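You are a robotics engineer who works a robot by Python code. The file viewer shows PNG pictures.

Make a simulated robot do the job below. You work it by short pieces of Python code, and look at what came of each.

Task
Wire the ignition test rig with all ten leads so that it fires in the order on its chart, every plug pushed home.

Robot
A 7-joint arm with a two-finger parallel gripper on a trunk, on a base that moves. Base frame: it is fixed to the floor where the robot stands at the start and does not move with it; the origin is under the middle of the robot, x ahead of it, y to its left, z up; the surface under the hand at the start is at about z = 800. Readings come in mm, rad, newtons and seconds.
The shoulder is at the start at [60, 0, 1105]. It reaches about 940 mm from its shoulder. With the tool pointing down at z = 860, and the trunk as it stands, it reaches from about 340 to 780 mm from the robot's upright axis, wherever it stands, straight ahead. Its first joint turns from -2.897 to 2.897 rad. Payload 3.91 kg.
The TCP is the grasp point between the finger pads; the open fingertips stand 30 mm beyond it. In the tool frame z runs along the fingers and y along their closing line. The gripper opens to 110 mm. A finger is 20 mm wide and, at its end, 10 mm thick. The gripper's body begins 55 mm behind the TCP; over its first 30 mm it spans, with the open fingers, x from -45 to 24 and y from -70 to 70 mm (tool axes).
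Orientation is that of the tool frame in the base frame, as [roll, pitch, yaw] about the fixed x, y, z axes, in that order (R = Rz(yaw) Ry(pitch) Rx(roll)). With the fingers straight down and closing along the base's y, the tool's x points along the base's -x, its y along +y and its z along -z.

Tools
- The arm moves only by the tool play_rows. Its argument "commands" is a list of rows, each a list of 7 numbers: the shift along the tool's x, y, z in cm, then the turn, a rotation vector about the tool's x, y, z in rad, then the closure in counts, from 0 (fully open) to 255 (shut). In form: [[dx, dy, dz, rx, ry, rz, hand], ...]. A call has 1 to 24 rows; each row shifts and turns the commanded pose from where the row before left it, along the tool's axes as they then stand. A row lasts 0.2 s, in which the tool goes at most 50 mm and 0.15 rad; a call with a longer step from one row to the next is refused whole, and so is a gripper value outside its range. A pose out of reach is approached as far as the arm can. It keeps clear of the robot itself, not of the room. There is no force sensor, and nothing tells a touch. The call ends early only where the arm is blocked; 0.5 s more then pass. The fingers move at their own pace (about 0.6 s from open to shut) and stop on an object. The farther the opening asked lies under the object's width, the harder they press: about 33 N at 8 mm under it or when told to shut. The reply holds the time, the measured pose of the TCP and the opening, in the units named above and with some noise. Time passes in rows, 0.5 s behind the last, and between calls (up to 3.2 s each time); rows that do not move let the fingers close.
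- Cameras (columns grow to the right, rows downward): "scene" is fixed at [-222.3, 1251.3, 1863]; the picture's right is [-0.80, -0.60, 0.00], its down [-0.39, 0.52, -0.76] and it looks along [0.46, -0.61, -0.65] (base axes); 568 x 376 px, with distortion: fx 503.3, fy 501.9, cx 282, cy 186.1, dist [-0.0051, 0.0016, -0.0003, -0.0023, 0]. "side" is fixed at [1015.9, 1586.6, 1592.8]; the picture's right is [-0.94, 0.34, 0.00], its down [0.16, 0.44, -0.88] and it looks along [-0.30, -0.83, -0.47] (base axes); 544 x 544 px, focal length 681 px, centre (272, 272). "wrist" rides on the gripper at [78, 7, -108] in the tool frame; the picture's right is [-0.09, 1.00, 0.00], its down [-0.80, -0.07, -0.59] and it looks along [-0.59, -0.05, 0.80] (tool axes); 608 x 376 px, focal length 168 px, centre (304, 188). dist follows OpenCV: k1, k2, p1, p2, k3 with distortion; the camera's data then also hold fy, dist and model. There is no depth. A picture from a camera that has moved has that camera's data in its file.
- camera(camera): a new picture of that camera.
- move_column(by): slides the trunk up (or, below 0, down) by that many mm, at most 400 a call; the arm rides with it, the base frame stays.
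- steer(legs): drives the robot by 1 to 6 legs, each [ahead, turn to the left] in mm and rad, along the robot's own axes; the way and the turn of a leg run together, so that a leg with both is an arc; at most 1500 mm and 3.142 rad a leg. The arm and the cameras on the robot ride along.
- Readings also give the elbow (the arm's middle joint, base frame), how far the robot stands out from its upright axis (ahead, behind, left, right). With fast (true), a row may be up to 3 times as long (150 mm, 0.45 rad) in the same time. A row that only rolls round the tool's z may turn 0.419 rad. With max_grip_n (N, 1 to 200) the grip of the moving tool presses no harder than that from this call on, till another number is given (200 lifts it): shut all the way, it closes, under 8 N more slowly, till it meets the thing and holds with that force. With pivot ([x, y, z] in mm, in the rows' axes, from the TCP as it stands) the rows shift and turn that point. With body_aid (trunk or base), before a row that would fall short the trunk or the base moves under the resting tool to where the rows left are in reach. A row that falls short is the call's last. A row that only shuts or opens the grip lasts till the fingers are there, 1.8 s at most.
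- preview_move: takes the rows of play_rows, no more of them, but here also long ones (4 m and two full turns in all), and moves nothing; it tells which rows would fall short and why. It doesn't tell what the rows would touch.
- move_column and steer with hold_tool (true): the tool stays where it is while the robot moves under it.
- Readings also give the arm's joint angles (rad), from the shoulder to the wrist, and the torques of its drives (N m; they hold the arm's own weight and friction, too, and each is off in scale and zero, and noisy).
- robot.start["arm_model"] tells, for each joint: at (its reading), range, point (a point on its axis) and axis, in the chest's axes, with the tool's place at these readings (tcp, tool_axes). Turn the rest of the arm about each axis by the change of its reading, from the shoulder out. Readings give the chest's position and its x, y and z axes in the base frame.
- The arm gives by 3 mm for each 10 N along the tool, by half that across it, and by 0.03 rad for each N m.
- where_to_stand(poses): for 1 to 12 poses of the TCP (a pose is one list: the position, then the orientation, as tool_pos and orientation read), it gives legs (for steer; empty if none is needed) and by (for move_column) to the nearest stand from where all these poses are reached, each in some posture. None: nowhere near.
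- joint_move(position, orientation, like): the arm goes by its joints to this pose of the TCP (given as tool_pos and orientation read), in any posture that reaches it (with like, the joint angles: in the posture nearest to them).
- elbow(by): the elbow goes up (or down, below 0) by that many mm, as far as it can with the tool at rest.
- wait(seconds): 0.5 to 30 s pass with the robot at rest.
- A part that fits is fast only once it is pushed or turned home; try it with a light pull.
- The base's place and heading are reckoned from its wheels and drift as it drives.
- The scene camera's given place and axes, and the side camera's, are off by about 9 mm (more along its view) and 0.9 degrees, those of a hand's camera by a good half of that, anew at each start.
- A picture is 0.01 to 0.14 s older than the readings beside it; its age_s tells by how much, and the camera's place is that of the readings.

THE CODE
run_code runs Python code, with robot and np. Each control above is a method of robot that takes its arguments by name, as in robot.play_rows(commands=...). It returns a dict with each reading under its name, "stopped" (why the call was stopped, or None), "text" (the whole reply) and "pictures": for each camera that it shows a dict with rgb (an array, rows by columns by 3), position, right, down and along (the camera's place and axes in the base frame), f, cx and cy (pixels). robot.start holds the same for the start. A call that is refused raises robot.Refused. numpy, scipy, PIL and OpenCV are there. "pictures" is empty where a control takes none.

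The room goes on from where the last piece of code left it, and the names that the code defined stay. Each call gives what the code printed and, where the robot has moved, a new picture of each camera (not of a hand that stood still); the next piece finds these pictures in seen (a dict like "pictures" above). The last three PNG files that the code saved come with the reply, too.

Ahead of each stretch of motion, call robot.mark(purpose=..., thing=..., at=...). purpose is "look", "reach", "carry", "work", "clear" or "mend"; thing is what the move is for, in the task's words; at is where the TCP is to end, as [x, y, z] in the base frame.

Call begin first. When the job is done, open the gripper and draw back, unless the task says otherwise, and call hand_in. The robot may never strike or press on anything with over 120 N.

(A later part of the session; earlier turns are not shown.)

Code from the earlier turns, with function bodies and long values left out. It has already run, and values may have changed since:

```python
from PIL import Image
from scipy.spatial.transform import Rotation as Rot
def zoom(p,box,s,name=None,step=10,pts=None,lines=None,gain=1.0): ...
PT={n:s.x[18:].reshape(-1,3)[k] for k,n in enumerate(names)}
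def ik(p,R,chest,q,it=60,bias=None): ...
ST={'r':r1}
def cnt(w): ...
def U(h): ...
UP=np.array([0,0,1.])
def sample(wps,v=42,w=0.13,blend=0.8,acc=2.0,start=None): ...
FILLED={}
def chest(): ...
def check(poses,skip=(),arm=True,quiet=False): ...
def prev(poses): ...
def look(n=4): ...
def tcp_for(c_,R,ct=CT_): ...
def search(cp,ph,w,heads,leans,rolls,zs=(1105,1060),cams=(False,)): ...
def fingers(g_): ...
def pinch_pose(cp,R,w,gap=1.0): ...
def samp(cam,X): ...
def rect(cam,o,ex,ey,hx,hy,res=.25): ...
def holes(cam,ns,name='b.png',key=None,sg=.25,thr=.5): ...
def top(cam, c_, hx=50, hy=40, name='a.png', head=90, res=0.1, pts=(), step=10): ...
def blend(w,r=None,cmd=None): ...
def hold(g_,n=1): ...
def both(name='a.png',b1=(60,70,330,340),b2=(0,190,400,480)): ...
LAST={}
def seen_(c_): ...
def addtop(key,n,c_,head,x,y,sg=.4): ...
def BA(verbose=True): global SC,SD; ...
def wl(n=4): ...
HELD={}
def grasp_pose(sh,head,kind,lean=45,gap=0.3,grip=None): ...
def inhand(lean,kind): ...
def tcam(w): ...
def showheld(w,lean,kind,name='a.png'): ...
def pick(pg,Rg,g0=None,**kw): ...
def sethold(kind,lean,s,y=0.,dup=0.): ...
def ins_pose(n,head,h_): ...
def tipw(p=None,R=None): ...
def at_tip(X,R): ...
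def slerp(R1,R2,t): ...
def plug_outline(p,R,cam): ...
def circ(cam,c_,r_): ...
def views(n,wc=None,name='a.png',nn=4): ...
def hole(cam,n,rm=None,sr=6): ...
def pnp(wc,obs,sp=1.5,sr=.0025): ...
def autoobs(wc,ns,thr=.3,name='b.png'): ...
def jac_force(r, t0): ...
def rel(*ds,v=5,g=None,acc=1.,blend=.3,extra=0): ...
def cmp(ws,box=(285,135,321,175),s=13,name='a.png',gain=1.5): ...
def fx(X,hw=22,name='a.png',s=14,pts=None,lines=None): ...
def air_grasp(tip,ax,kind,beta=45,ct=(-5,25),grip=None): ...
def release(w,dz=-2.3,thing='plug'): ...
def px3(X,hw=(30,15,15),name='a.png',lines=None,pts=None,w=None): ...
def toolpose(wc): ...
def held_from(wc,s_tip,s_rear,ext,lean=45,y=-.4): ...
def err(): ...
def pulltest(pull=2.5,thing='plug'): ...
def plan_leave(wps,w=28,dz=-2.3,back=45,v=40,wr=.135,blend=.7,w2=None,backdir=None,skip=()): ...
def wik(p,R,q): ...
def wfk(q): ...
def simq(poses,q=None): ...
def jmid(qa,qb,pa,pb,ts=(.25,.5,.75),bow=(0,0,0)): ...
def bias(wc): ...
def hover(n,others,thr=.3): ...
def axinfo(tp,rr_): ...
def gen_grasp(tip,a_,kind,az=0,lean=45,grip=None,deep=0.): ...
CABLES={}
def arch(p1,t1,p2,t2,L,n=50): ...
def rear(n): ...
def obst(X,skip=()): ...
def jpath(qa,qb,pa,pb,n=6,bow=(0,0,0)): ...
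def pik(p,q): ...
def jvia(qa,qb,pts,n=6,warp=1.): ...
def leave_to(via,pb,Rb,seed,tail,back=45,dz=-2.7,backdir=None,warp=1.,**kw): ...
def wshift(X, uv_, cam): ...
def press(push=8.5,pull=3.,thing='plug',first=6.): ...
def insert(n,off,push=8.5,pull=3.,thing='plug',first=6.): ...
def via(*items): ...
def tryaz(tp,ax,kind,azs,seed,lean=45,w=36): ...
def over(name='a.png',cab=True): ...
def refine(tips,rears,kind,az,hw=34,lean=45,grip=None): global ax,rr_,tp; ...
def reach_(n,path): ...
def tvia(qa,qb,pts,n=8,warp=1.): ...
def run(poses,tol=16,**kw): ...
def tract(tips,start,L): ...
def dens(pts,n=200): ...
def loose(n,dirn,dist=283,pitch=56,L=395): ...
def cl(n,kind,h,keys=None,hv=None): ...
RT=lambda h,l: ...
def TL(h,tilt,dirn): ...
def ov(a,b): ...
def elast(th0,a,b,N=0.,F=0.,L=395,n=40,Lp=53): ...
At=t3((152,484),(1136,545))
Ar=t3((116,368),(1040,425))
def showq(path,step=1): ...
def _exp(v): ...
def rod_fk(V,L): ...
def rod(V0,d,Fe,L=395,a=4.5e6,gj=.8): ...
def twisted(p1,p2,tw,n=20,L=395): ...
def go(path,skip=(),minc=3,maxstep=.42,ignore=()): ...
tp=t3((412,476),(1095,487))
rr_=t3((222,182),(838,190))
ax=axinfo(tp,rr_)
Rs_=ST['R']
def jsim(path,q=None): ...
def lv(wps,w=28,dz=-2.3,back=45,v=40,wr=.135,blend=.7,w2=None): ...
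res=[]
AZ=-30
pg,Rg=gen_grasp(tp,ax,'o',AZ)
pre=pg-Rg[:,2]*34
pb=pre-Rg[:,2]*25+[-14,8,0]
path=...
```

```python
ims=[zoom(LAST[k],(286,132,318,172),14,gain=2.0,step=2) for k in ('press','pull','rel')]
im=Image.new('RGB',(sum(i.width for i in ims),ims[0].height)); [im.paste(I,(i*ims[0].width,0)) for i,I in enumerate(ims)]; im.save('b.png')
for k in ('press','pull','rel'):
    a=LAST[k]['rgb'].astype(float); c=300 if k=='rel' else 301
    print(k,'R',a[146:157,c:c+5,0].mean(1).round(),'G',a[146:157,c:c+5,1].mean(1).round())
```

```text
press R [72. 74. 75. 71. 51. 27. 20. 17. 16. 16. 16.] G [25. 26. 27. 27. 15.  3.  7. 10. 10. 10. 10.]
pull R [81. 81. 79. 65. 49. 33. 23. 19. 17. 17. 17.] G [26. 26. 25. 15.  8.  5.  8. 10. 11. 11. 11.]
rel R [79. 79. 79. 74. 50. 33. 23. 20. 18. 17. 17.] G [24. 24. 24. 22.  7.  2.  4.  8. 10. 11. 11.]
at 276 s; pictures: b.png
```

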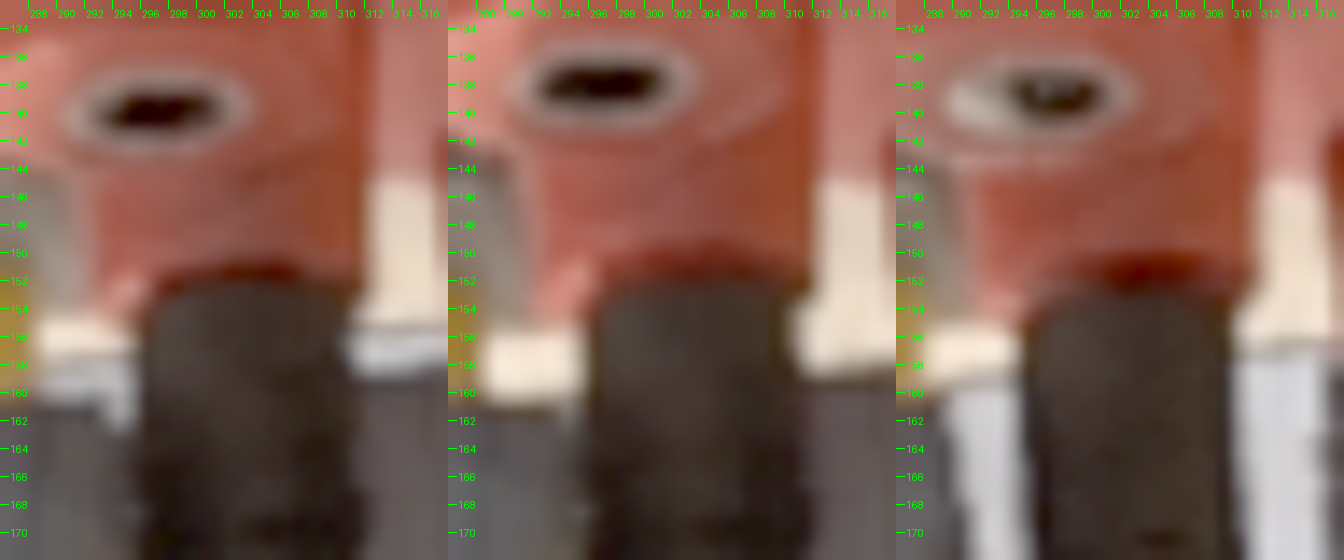

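```python
pg,Rg=refine([(218,39),(800,333),(1264,342)],[(249,430),(629,136),(1124,123)],'o',AZ,hw=40); print(pg,np.degrees(Rot.from_matrix(Rg@ST['R'].T).as_rotvec()))
del CABLES['loose']
robot.mark(purpose="reach",thing="orange plug of lead 3",at=[round(x) for x in pg])
pick(pg,Rg); w=wl(); showheld(w,45,'o')
```

```text
[488.17 104.03 801.81] [array([0.8, 1.5]), array([0.1, 0.1]), array([0.4, 0.1])]
[529.06 112.55 858.89] [array([0.3, 0.5]), array([-0. ,  0.1]), array([0.2, 0.1])]
len 70.7 head -168.2 pitch 53.8
dd [-1.03 -0.38 -0.35] bias [-0.8  -0.48 -0.46]
[510.03 118.64 863.46] [-0.06  0.28  0.41]
[(('fing', 'table'), (24.0, 4)), (('body', '~al'), (36.2, 0)), (('fing', 'plate'), (42.4, 4))]
t 278.3 cmd [510.03 118.64 863.46] err [-2.13 -0.94 -0.96] [-0.12 -0.06  0.03] w 17.2 q [-0.113, 0.707, -0.529, 2.342, -0.52, -0.084, 0.482] chest z 1105.4 elbow [420.7, 318.0, 1374.5]
torque change [ 0.44 -0.9   0.17  1.18 -0.09 -0.12 -0.05]
at 278 s; pictures: scene, wrist, side, a.png
```

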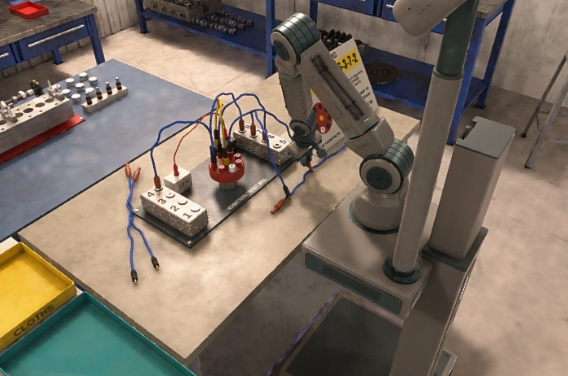

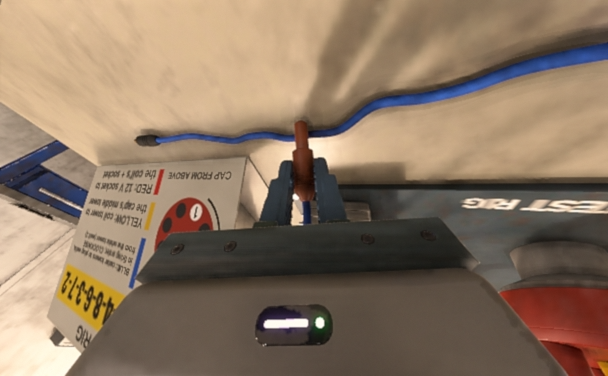

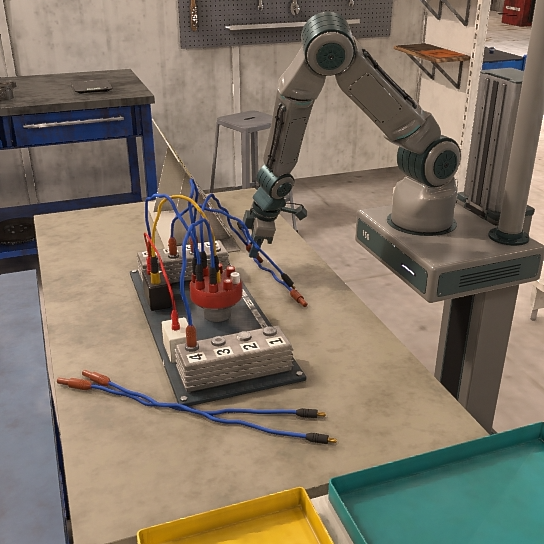

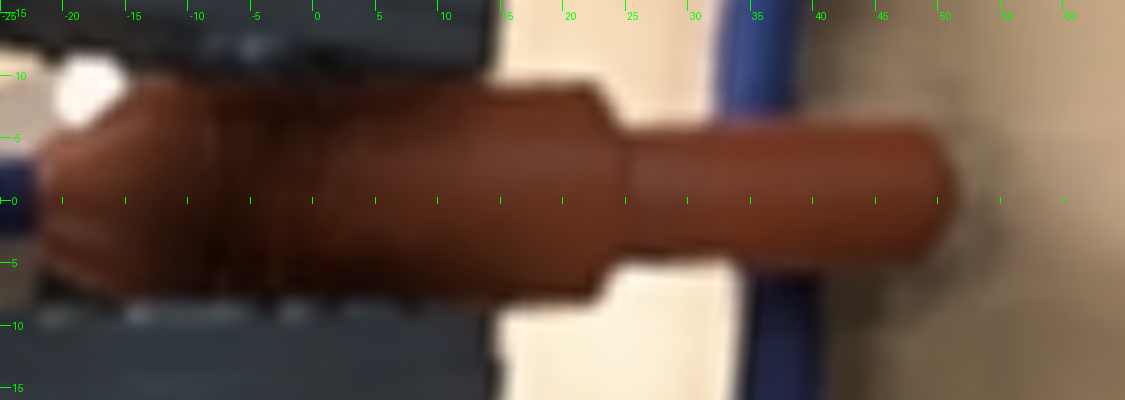

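```python
sethold('o',45,50.0,-.7,dup=.8); X0=ST['P']+ST['R']@HELD['tip']; Rs_=ST['R']
p3,R3=ins_pose('W3',-42,9); W3=PT['W3']
best=None
for l1,l2 in ((10,15),(15,25),(22,32),(0,5)):
  for xo in (0,25):
    path=sample(via((X0+[0,3,45],Rs_),((510+xo*.5,180,945),slerp(Rs_,RT(-22,l1),.7)),((540+xo,295,978),RT(-28,l1)),((585+xo,420,965),RT(-36,l2)),((665,502,935),RT(-41,41)),(W3+[-14,-6,36],R3,.8),(W3+UP*20,R3,.5),(W3+UP*9,R3,.35)),v=42,w=.135,blend=.7)
    Q,me=jsim(path); s_=np.abs(np.diff(Q,axis=0)).max(); print(l1,l2,xo,s_.round(2),round(me,1),Q[-1],Q[:,3].max().round(2))
    if me<.5 and (best is None or s_<best[0]): best=(s_,path)
path=best[1]; T=np.array([p+R@HELD['tip'] for p,R,_ in path]); print('tip to loose lead',np.linalg.norm(dens(T)[:,None]-dens(CABLES['al'])[None],axis=2).min()); reach_('T5',path)
ok=go(path,skip=('W3',),minc=8)
```

```text
10 15 0 0.24 0.0 [-0.79  0.85 -0.24  1.58 -0.89  0.79  2.07] 2.35
10 15 25 0.24 0.1 [-0.82  0.86 -0.29  1.58 -0.85  0.77  2.04] 2.35
15 25 0 0.26 0.0 [-0.76  0.85 -0.21  1.58 -0.92  0.81  2.08] 2.35
15 25 25 0.25 0.1 [-0.81  0.86 -0.27  1.58 -0.86  0.78  2.05] 2.35
22 32 0 0.28 0.1 [-0.8   0.86 -0.27  1.58 -0.87  0.78  2.06] 2.39
22 32 25 0.28 0.1 [-0.85  0.87 -0.34  1.58 -0.81  0.75  2.02] 2.36
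0 5 0 0.23 0.1 [-0.8   0.86 -0.26  1.58 -0.87  0.79  2.06] 2.34
0 5 25 0.23 0.1 [-0.82  0.86 -0.3   1.58 -0.84  0.77  2.04] 2.34
tip to loose lead 43.371646449246036
[254, 241, 221, 201, 181, 158, 138, 124, 117, 123, 136, 150, 164, 182, 199, 216, 229, 237, 239, 240]
20 rows; nearest [(('fing', 'plugW4'), (28.4, 19)), (('fing', '~4'), (30.2, 19)), (('fing', '~al'), (31.2, 5)), (('body', '~al'), (37.5, 0)), (('fing', 'table'), (37.8, 0)), (('body', '~4'), (46.8, 10))]
 q end [-0.8   0.86 -0.26  1.58 -0.87  0.79  2.06  0.02  0.  ] 
 min [-0.81  0.29 -0.51  1.58 -0.88 -0.04  0.28  0.    0.  ] 
 max [ 0.32  0.86  0.15  2.34 -0.08  0.79  2.06  0.05  0.02]  max step [0.18 0.13 0.23 0.1  0.17 0.2  0.23]
OK 0.23 0.1
at 278 s; pictures: none, as the robot has not moved
```

```python
p3,R3=ins_pose('W3',-52,9)
path=sample(via((X0+[0,3,45],Rs_),((495,180,940),slerp(Rs_,RT(-22,12),.7)),((512,295,968),RT(-30,12)),((565,425,960),RT(-42,20)),((660,508,935),RT(-51,41)),(W3+[-14,-4,36],R3,.8),(W3+UP*20,R3,.5),(W3+UP*9,R3,.35)),v=42,w=.135,blend=.7)
T=np.array([p+R@HELD['tip'] for p,R,_ in path]); print('tip to loose lead',np.linalg.norm(dens(T)[:,None]-dens(CABLES['al'])[None],axis=2).min()); reach_('T5',path)
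robot.mark(purpose="carry",thing="orange plug of lead 3 to well 3",at=[round(x) for x in p3])
if go(path,skip=('W3',),minc=8):
    run(path+path[-1:]); off=hover('W3',['W2','W1']); over('c.png')
```

```text
tip to loose lead 54.28182949047173
[254, 242, 226, 211, 197, 180, 166, 156, 149, 151, 160, 171, 186, 205, 221, 232, 238, 239, 240]
19 rows; nearest [(('fing', 'plugW4'), (27.3, 18)), (('fing', '~4'), (28.9, 18)), (('fing', 'table'), (37.6, 0)), (('body', '~al'), (37.7, 0)), (('fing', '~al'), (46.1, 5)), (('fing', 'blockL'), (49.3, 18))]
 q end [-0.73  0.9  -0.17  1.45 -0.83  0.98  2.11  0.02  0.  ] 
 min [-0.74  0.15 -0.51  1.45 -0.83 -0.04  0.36  0.    0.  ] 
 max [ 0.21  0.9   0.    2.36 -0.23  0.99  2.11  0.06  0.02]  max step [0.13 0.14 0.18 0.13 0.12 0.13 0.26]
OK 0.26 0.1
t 282.6 cmd [709.98 548.27 949.6 ] err [-1.08  1.23 -1.6 ] [ 0.    0.03 -0.03] w 17.2 q [-0.744, 0.904, -0.183, 1.452, -0.812, 0.972, 2.1] chest z 1104.2 elbow [382.7, 518.9, 1309.4]
tip est [-0.67  0.92  8.22]
pnp shift [-1.8  -1.39 -2.73  0.02 -0.03 -0.08] sd [0.42 0.86 0.72] res {'W2': (-0.6, 0.4), 'W1': (0.3, -0.4)}
tip off [-2.58 -0.55  5.49] axis tilt [0.07 0.03]
at 283 s; pictures: scene, wrist, side, a.png, b.png, c.png
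```

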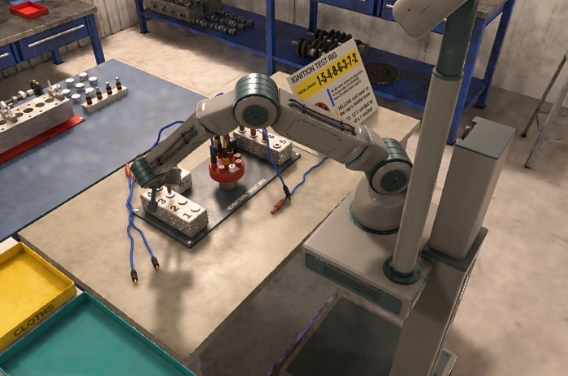

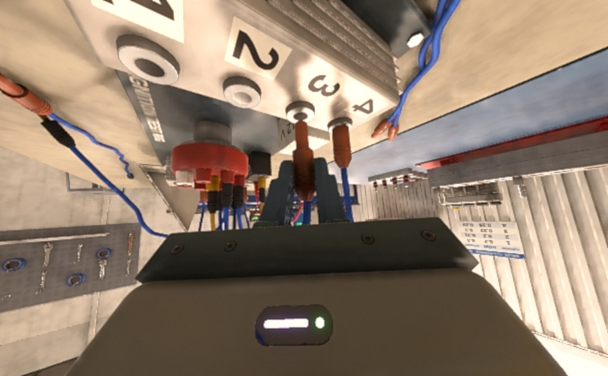

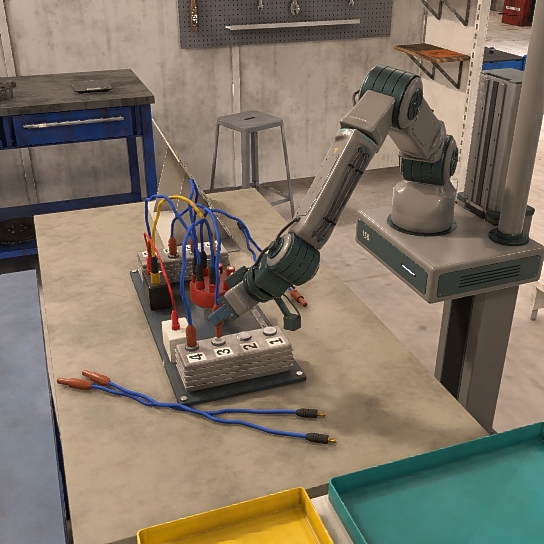

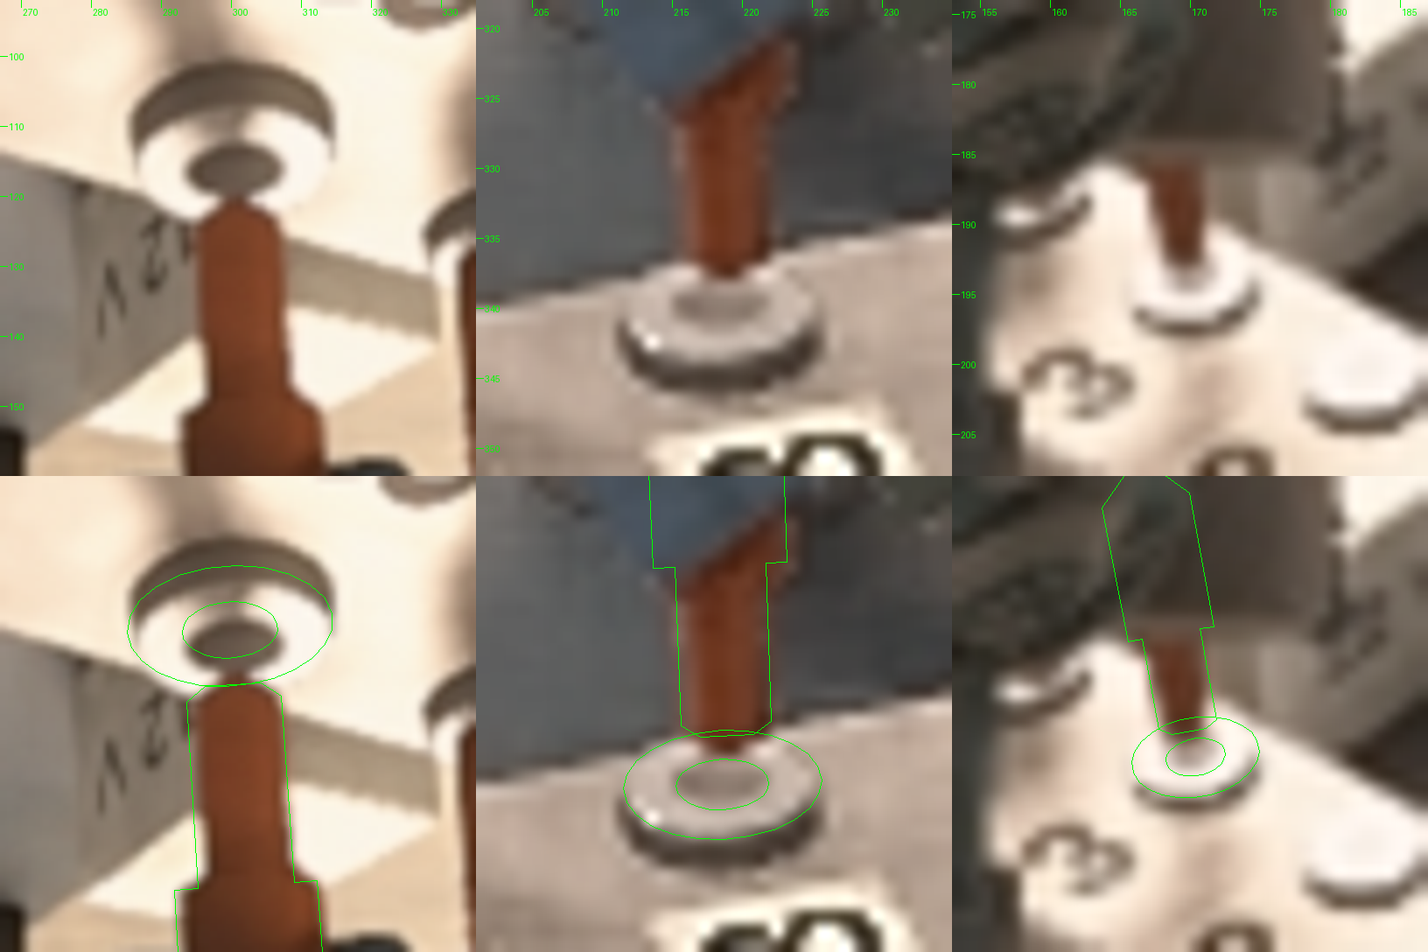

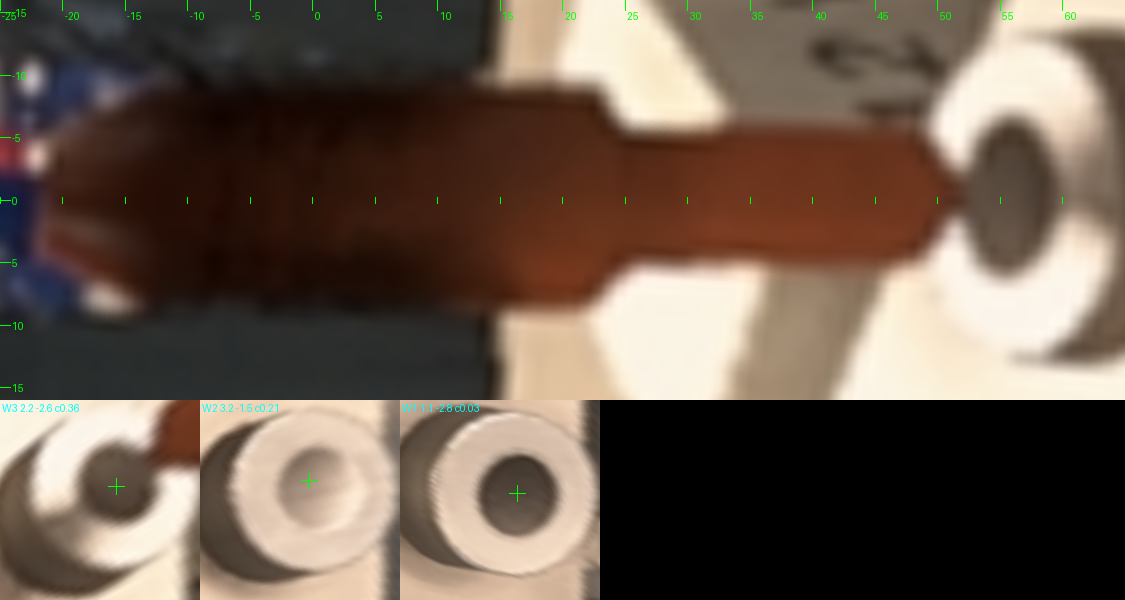

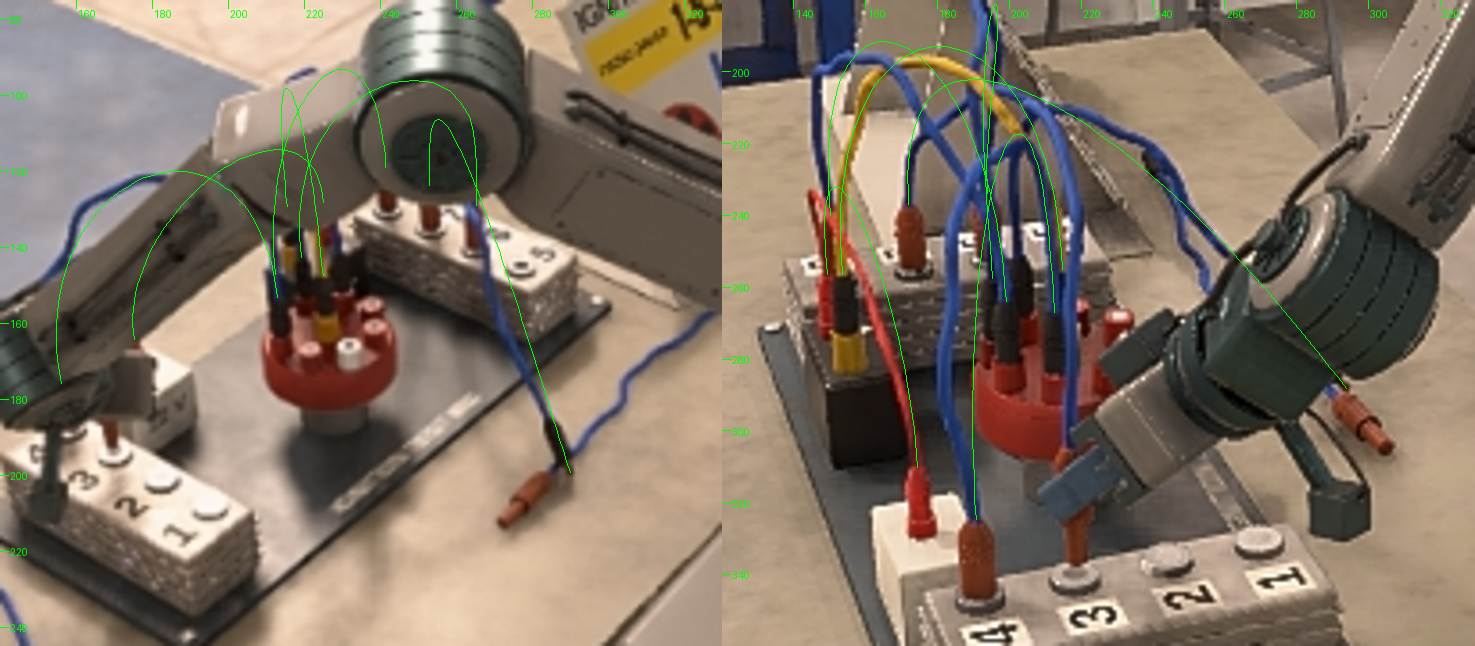

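```python
off=hover('W3',['W1'],thr=.45)
```

```text
tip est [-0.67  0.92  8.22]
pnp shift [-1.23  1.33 -0.95  0.03 -0.   -0.03] sd [0.42 0.54 0.5 ] res {'W3': (0.0, 0.1), 'W1': (-0.0, -0.1)}
tip off [-1.97  2.25  7.2 ] axis tilt [0.04 0.05]
at 283 s; pictures: a.png, b.png
```

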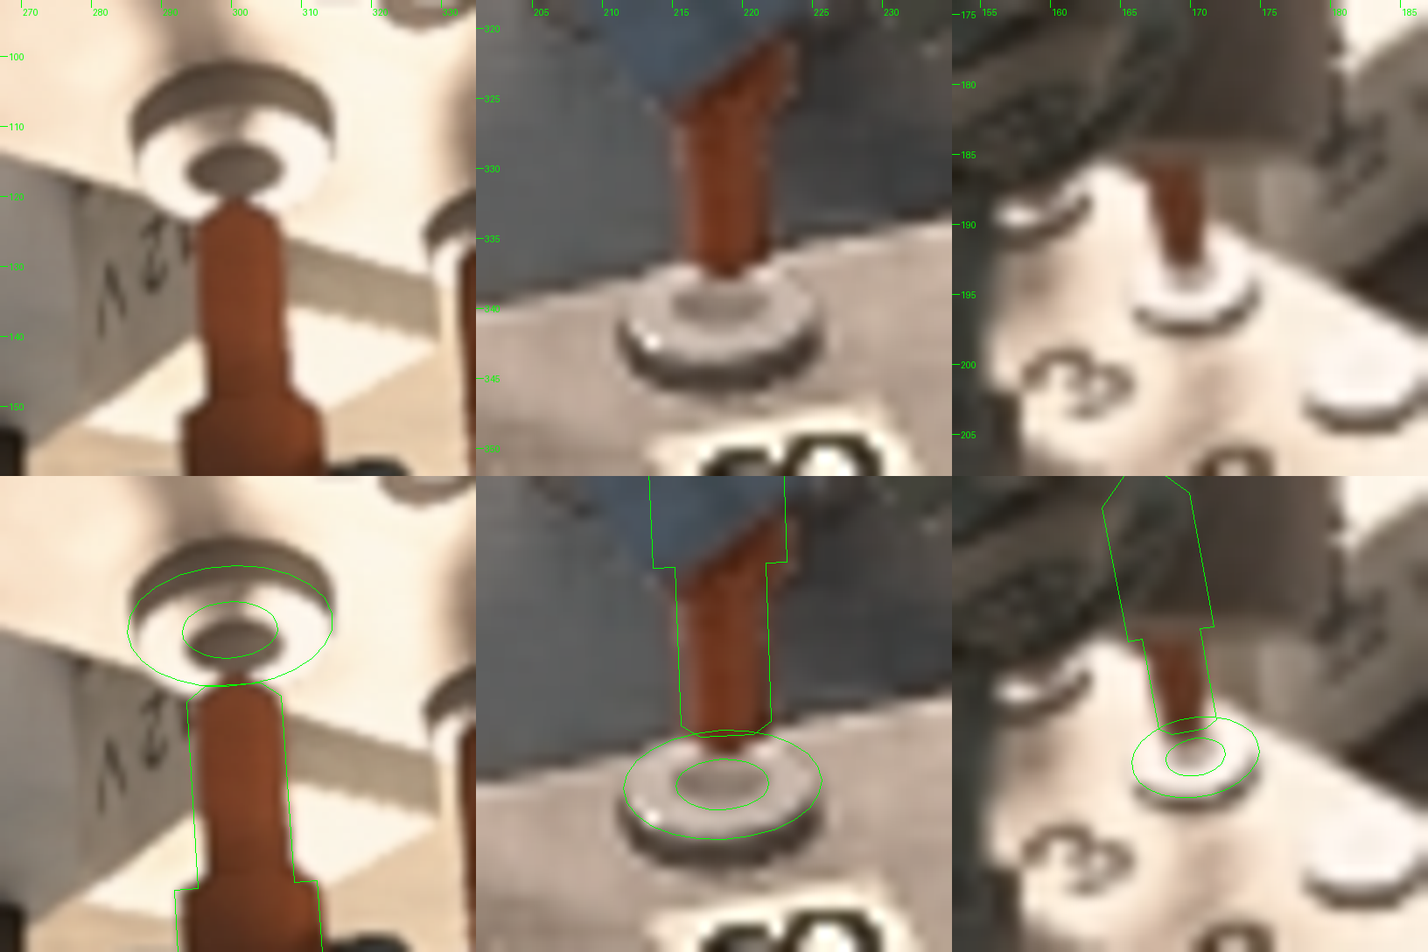

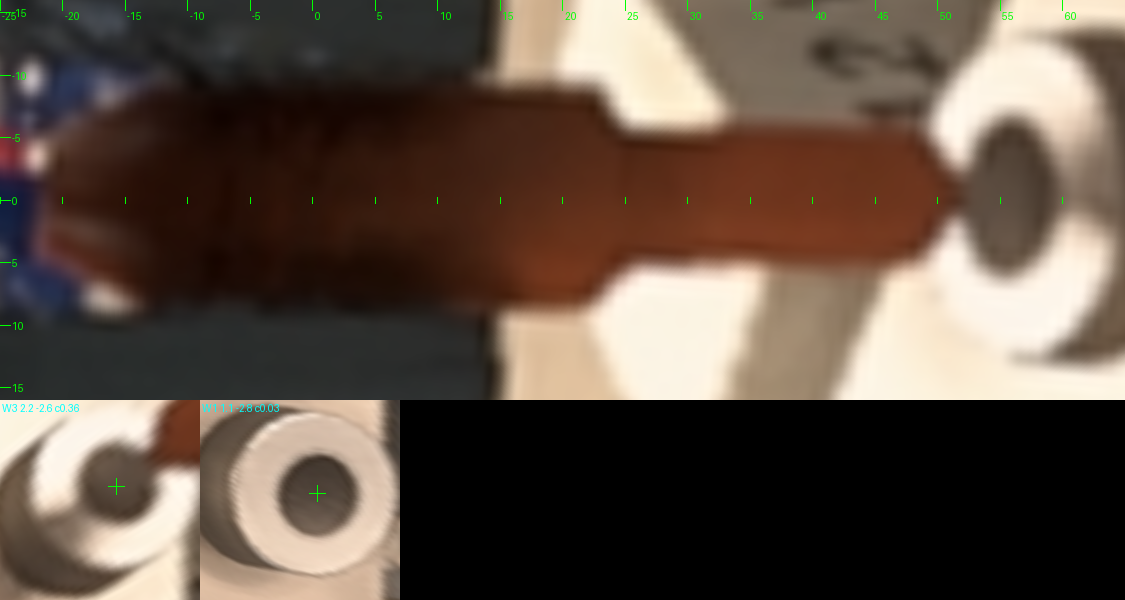

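```python
insert('W3',[-1.3,1.2,6.6],push=9.5,pull=2.0,thing="orange plug in well 3",first=7)
```

```text
t 284.1 cmd [711.28 547.07 936.  ] err [-1.78  1.73 -0.7 ] [-0.05  0.1  -0.11] w 17.2 q [-0.744, 0.929, -0.188, 1.449, -0.815, 0.955, 2.115] chest z 1104.1 elbow [384.3, 519.5, 1300.4]
entered: err change [-0.7  0.5  0.9] force [ 0.62  0.01 -0.75]
t 285.9 cmd [712.74 545.19 906.2 ] err [-3.54  2.91  7.6 ] [-0.26 -0.28  0.06] w 17.2 q [-0.75, 0.976, -0.199, 1.436, -0.82, 0.93, 2.143] chest z 1103.9 elbow [390.1, 529.0, 1287.1]
pressed: give 9.5 force [-3.87  2.61 20.67]
t 287.0 cmd [711.28 547.07 917.7 ] err [-1.58  0.73 -3.6 ] [ 0.13  0.34 -0.13] w 17.2 q [-0.747, 0.965, -0.195, 1.443, -0.813, 0.927, 2.135] chest z 1103.2 elbow [389.2, 529.2, 1289.9]
pull: hand rose 0.3 give -1.7 force [-0.59  1.28 -6.55]
at 287 s; pictures: scene, wrist, side, a.png
```

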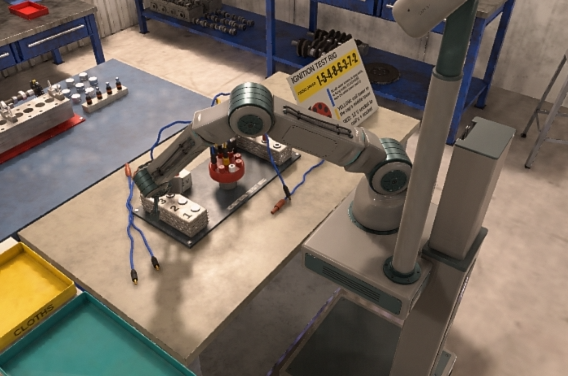

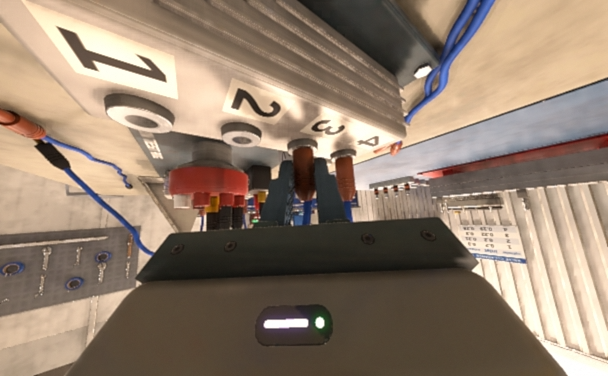

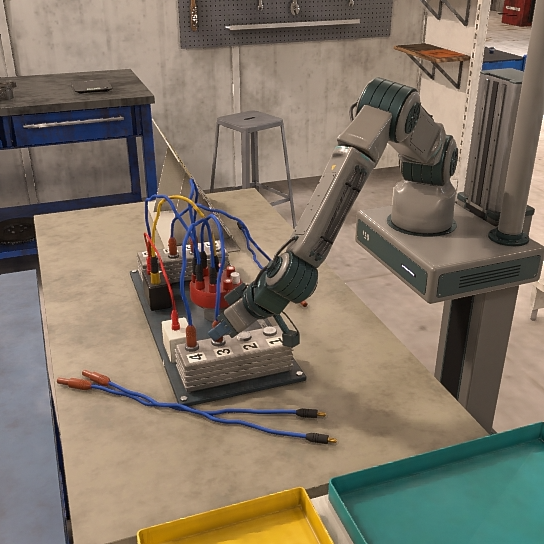

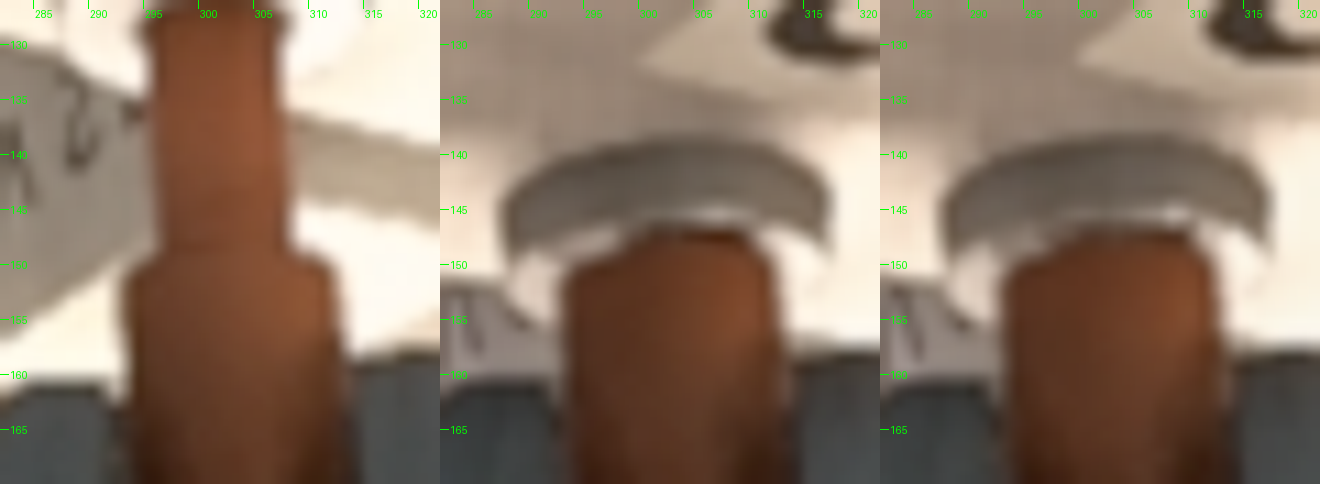

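```python
FILLED['W3']=(9,45)
P=twisted(rear('T5'),rear('W3'),220); CABLES['3']=P+np.outer(np.sin(np.linspace(0,np.pi,len(P)))*np.linspace(1.4,.3,len(P)),[-18,0,0])
t3=fx((At+Ar)/2,hw=18,s=18,pts=[At,Ar]); over('b.png')
```

```text
at 287 s; pictures: a.png, b.png
```

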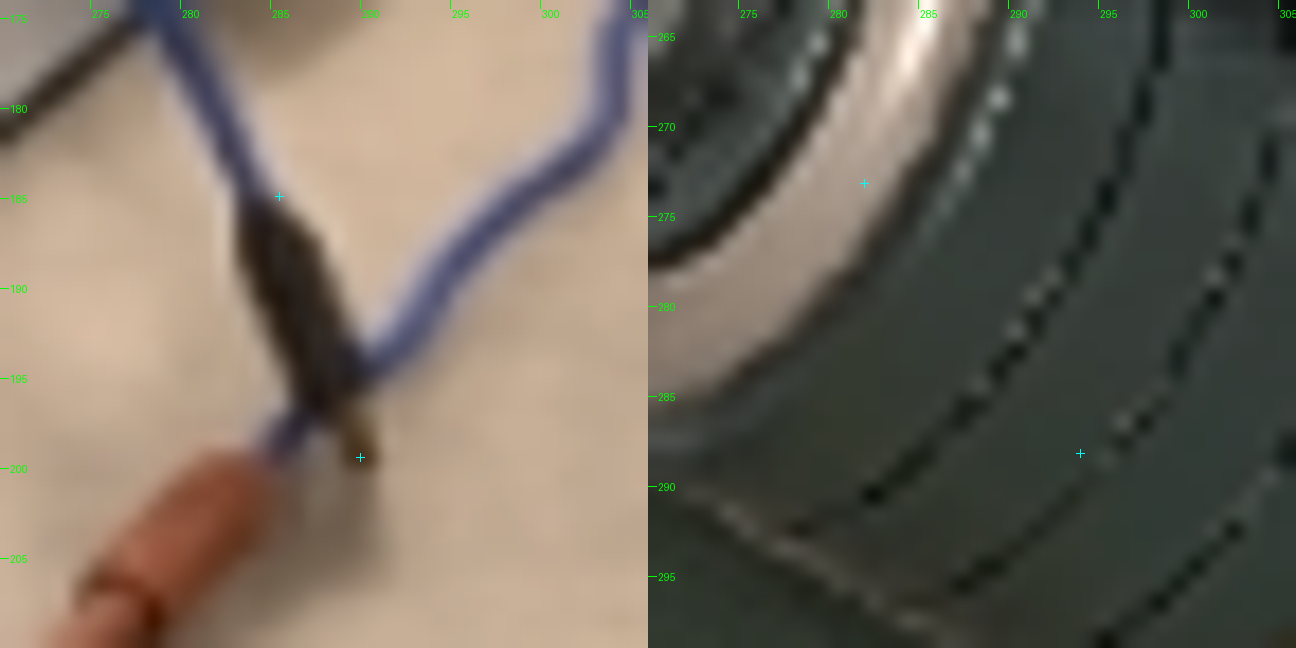

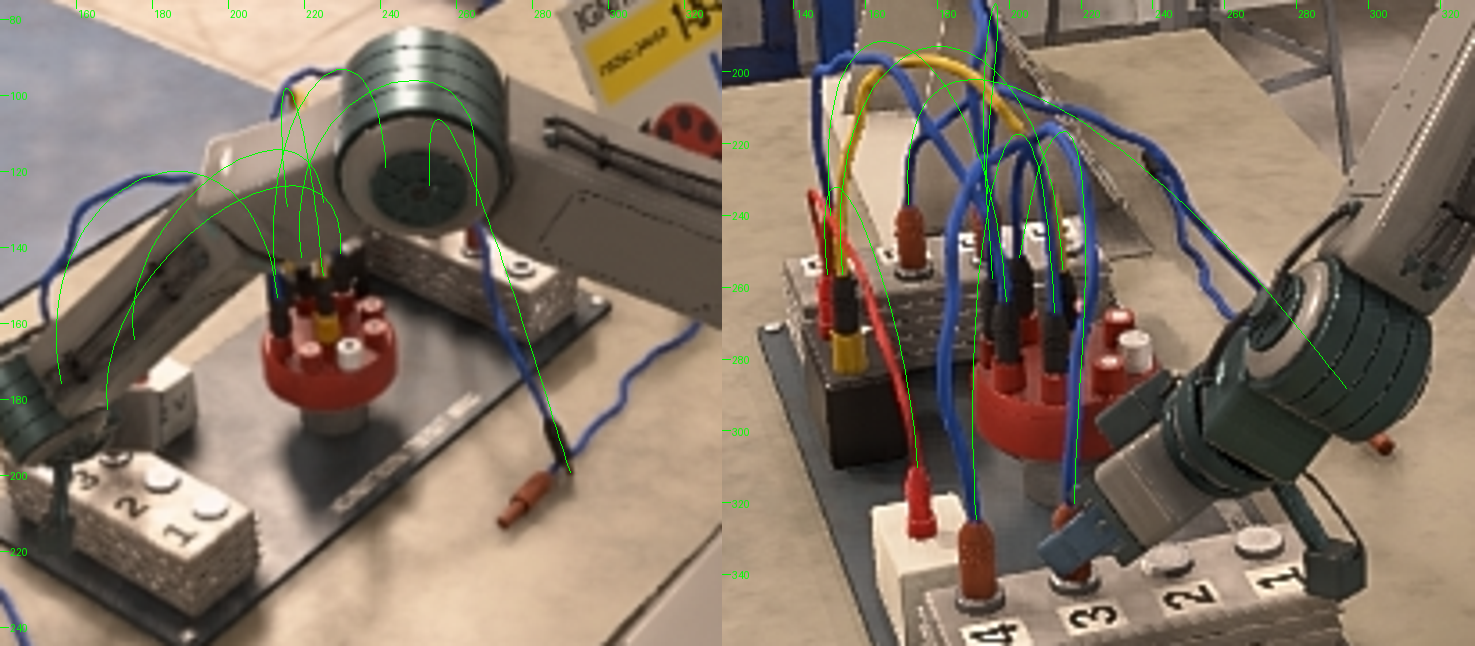

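```python
tp=At.copy(); rr_=Ar+[2,2.5,0]; ax=axinfo(tp,rr_)
CABLES['loose']=CABLES.pop('al'); CABLES['Dplug']=np.vstack([np.linspace([473,295,816],[472,328,816],8),np.linspace([478,295,812],[477,328,812],8),[[473,284,811]]])
tryaz(tp,ax,'k',[-25,-12,0,12,25],[-.3,.6,-.3,2.4,0,0,.5],w=32)
Rs_=ST['R']
for AZ in (-25,-12,0,12):
    pg,Rg=gen_grasp(tp,ax,'k',AZ); pre=pg-Rg[:,2]*34; pb=pre-Rg[:,2]*25+[-8,12,0]
    path=lv([((600,520,975),slerp(Rs_,Rg,.35)),((505,390,950),slerp(Rs_,Rg,.85)),(pb,Rg),(pre,Rg,.5)],w=32,w2=32,dz=-2.5)
    Q,me=jsim(path); print(AZ,np.abs(np.diff(Q,axis=0)).max(0),round(me,1),Q[-1],Q[:,3].max().round(2))
for h in (-10,0,10,20): print('T6',h,cl('T6','k',h))
```

```text
len 49.5 head 162.6 pitch 52.6
-25 z [-0.01 -0.31 -0.95] wrist [ 483.  340. 1052.] 344.0 [-0.58  0.7  -0.55  2.38  0.15  0.21  0.65] 0.0 [('fing-~Dplug', 9.5), ('fing-table', 19.8), ('fing-plate', 67.0), ('body-~Dplug', 77.6)]
-12 z [ 0.07 -0.18 -0.98] wrist [ 463.  309. 1060.] 321.0 [-0.3   0.6  -0.33  2.45  0.01  0.06  0.51] 0.0 [('fing-~Dplug', 9.1), ('fing-table', 23.5), ('fing-plate', 70.3), ('body-~Dplug', 83.8)]
0 z [ 0.13 -0.04 -0.99] wrist [ 450.  277. 1062.] 308.0 [ 0.04  0.55 -0.07  2.49 -0.14 -0.03  0.37] 0.0 [('fing-~Dplug', 9.4), ('fing-table', 26.9), ('fing-plate', 74.3), ('body-~Dplug', 91.0)]
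12 z [ 0.16  0.1  -0.98] wrist [ 443.  243. 1060.] 306.0 [ 0.42  0.57  0.22  2.5  -0.35 -0.05  0.28] 0.0 [('fing-~Dplug', 11.4), ('fing-table', 23.5), ('fing-plate', 78.9), ('body-~Dplug', 96.1)]
25 z [ 0.17  0.26 -0.95] wrist [ 441.  206. 1052.] 314.0 [ 0.82  0.67  0.53  2.47 -0.6   0.01  0.2 ] 0.0 [('fing-~Dplug', 14.9), ('fing-table', 19.8), ('fing-plate', 79.1), ('body-table', 90.3)]
-25 [0.08 0.09 0.03 0.13 0.03 0.07 0.1 ] 0.0 [-0.23  0.52 -0.12  2.38 -0.7   0.39  1.46] 2.39
-12 [0.1  0.1  0.03 0.15 0.04 0.09 0.14] 0.0 [-0.1   0.46 -0.09  2.47 -0.75  0.21  1.24] 2.48
0 [0.14 0.11 0.05 0.16 0.06 0.1  0.19] 0.1 [ 0.16  0.44  0.06  2.51 -0.7   0.09  0.93] 2.53
12 [0.25 0.12 0.15 0.17 0.1  0.13 0.27] 0.1 [ 0.6   0.47  0.4   2.52 -0.71  0.06  0.62] 2.55
T6 -10 [('f:plugTC', 10.8), ('f:T7', 11.0), ('f:TC', 12.1)]
T6 0 [('f:T7', 8.5), ('f:plugTC', 10.7), ('f:TC', 13.8)]
T6 10 [('f:T7', 5.9), ('b:~loose', 10.5), ('f:plugTC', 12.3)]
T6 20 [('b:~loose', 3.1), ('f:T7', 5.2), ('f:plugTC', 15.2)]
at 287 s; pictures: none, as the robot has not moved
```

```python
AZ=-12; pg,Rg=gen_grasp(tp,ax,'k',AZ); pre=pg-Rg[:,2]*34; pb=pre-Rg[:,2]*25+[-8,12,0]
path=lv([((600,520,975),slerp(Rs_,Rg,.35)),((505,390,950),slerp(Rs_,Rg,.85)),(pb,Rg),(pre,Rg,.5)],w=32,w2=32,dz=-2.5)
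if go(path):
    release(32,dz=-2.5,thing="orange plug in well 3")
    robot.mark(purpose="reach",thing="black plug of lead 7",at=[round(x) for x in pg])
    run(path); t3=px3((tp+rr_)/2,hw=(34,16,14),pts=[tp,rr_]); over('b.png')
```

```text
15 rows; nearest [(('fing', 'plugW3'), (6.1, 0)), (('fing', '~3'), (12.2, 0)), (('fing', 'W3'), (15.9, 0)), (('fing', '~loose'), (17.1, 14)), (('fing', 'plugW4'), (19.3, 0)), (('fing', 'blockL'), (20.3, 0))]
 q end [-0.1   0.46 -0.09  2.47 -0.75  0.21  1.24  0.04  0.01] 
 min [-0.78  0.35 -0.2   1.44 -0.81  0.21  1.24  0.    0.  ] 
 max [-0.1   0.95  0.01  2.48 -0.64  0.97  2.13  0.05  0.01]  max step [0.1  0.1  0.03 0.15 0.04 0.09 0.14]
OK 0.15 0.0
t 287.9 cmd [711.28 547.07 915.2 ] err [ 0.42 -0.57 -1.8 ] [-0.24  0.15 -0.04] w 32.1 q [-0.747, 0.97, -0.199, 1.44, -0.815, 0.93, 2.135] chest z 1103.5 elbow [390.0, 528.5, 1287.2]
t 291.3 cmd [475.65 278.61 891.84] err [-1.85 -0.41  0.06] [-0.02 -0.06  0.05] w 32.1 q [-0.126, 0.469, -0.115, 2.468, -0.744, 0.194, 1.244] chest z 1104.8 elbow [347.9, 325.5, 1428.5]
at 291 s; pictures: scene, wrist, side, a.png, b.png
```

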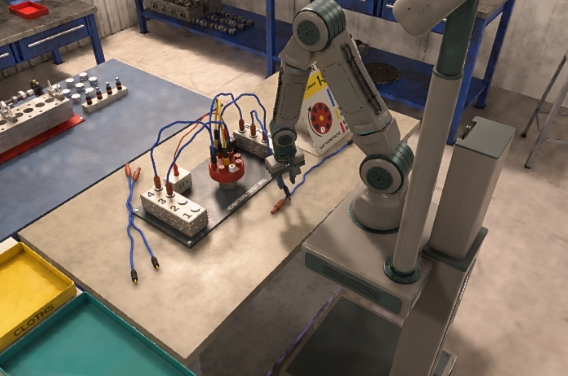

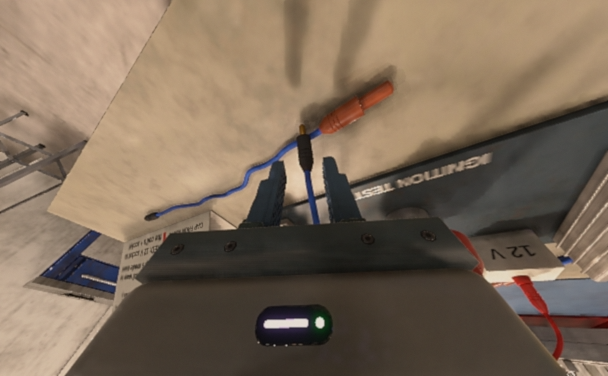

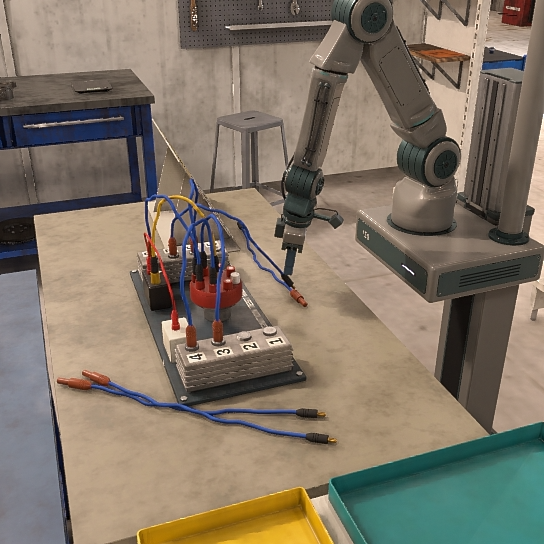

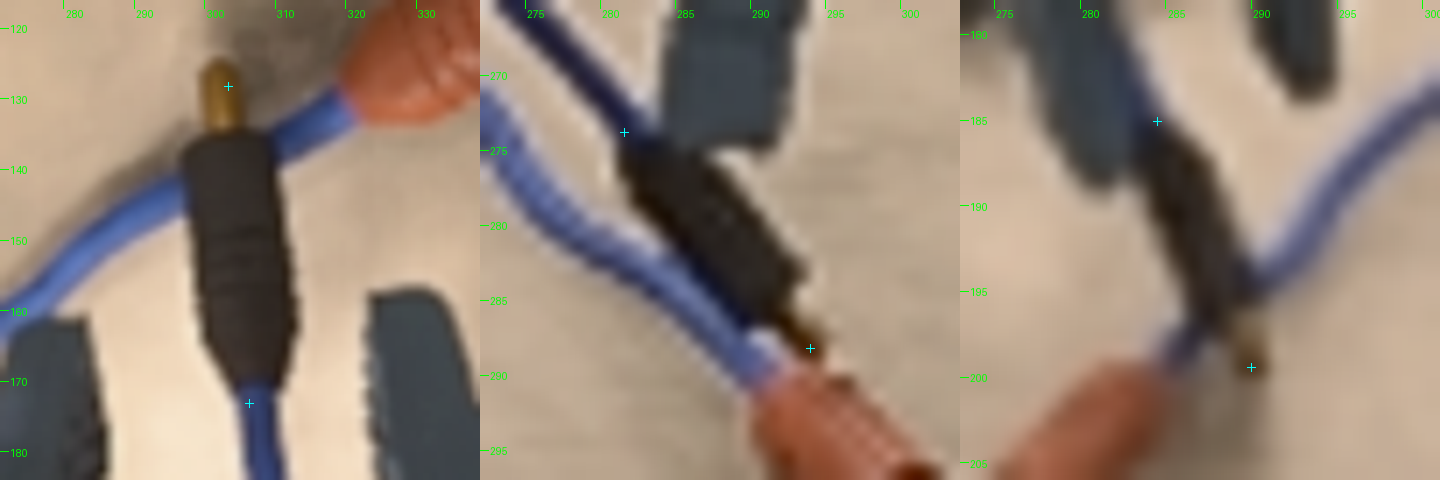

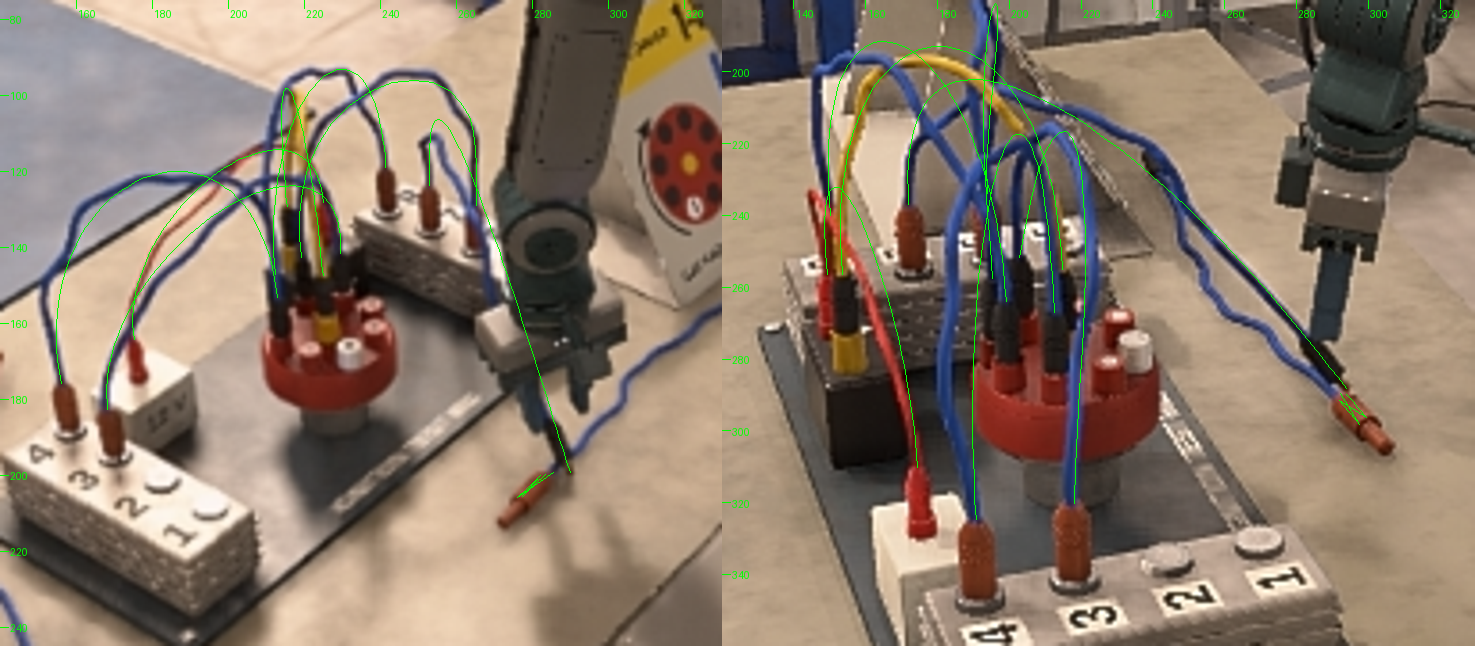

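```python
pg,Rg=refine([(219,62),(818,360),(1255,374)],[(256,385),(638,141),(1155,122)],'k',AZ); print(pg,np.degrees(Rot.from_matrix(Rg@ST['R'].T).as_rotvec()))
del CABLES['loose']
robot.mark(purpose="reach",thing="black plug of lead 7",at=[round(x) for x in pg])
pick(pg,Rg); w=wl(); showheld(w,45,'k'); print(toolpose(w)[0]-ST['P'])
```

```text
[462.26 272.27 804.66] [array([0.6, 1.3]), array([ 0.1, -0.1]), array([0.3, 0.3])]
[491.3  265.5  846.15] [array([0.1, 1. ]), array([-0.1, -0.3]), array([0.1, 0.5])]
len 51.1 head 166.9 pitch 54.3
dd [-1.08  0.14 -0.55] bias [-1.45  0.06 -0.18]
[475.03 273.99 855.62] [-0.44 -1.59  4.32]
[(('fing', '~Dplug'), (4.4, 4)), (('fing', 'table'), (20.6, 4)), (('fing', 'plate'), (73.1, 5))]
t 293.1 cmd [475.03 273.99 855.62] err [-0.83  0.51 -0.22] [ 0.11 -0.02 -0.09] w 14.6 q [-0.354, 0.62, -0.38, 2.484, -0.827, -0.042, 1.3] chest z 1104.8 elbow [383.5, 379.0, 1395.5]
torque change [ 0.35 -0.49 -0.92  0.93  0.07 -0.07 -0.02]
[-0.82  0.21  0.3 ]
at 293 s; pictures: scene, wrist, side, a.png
```

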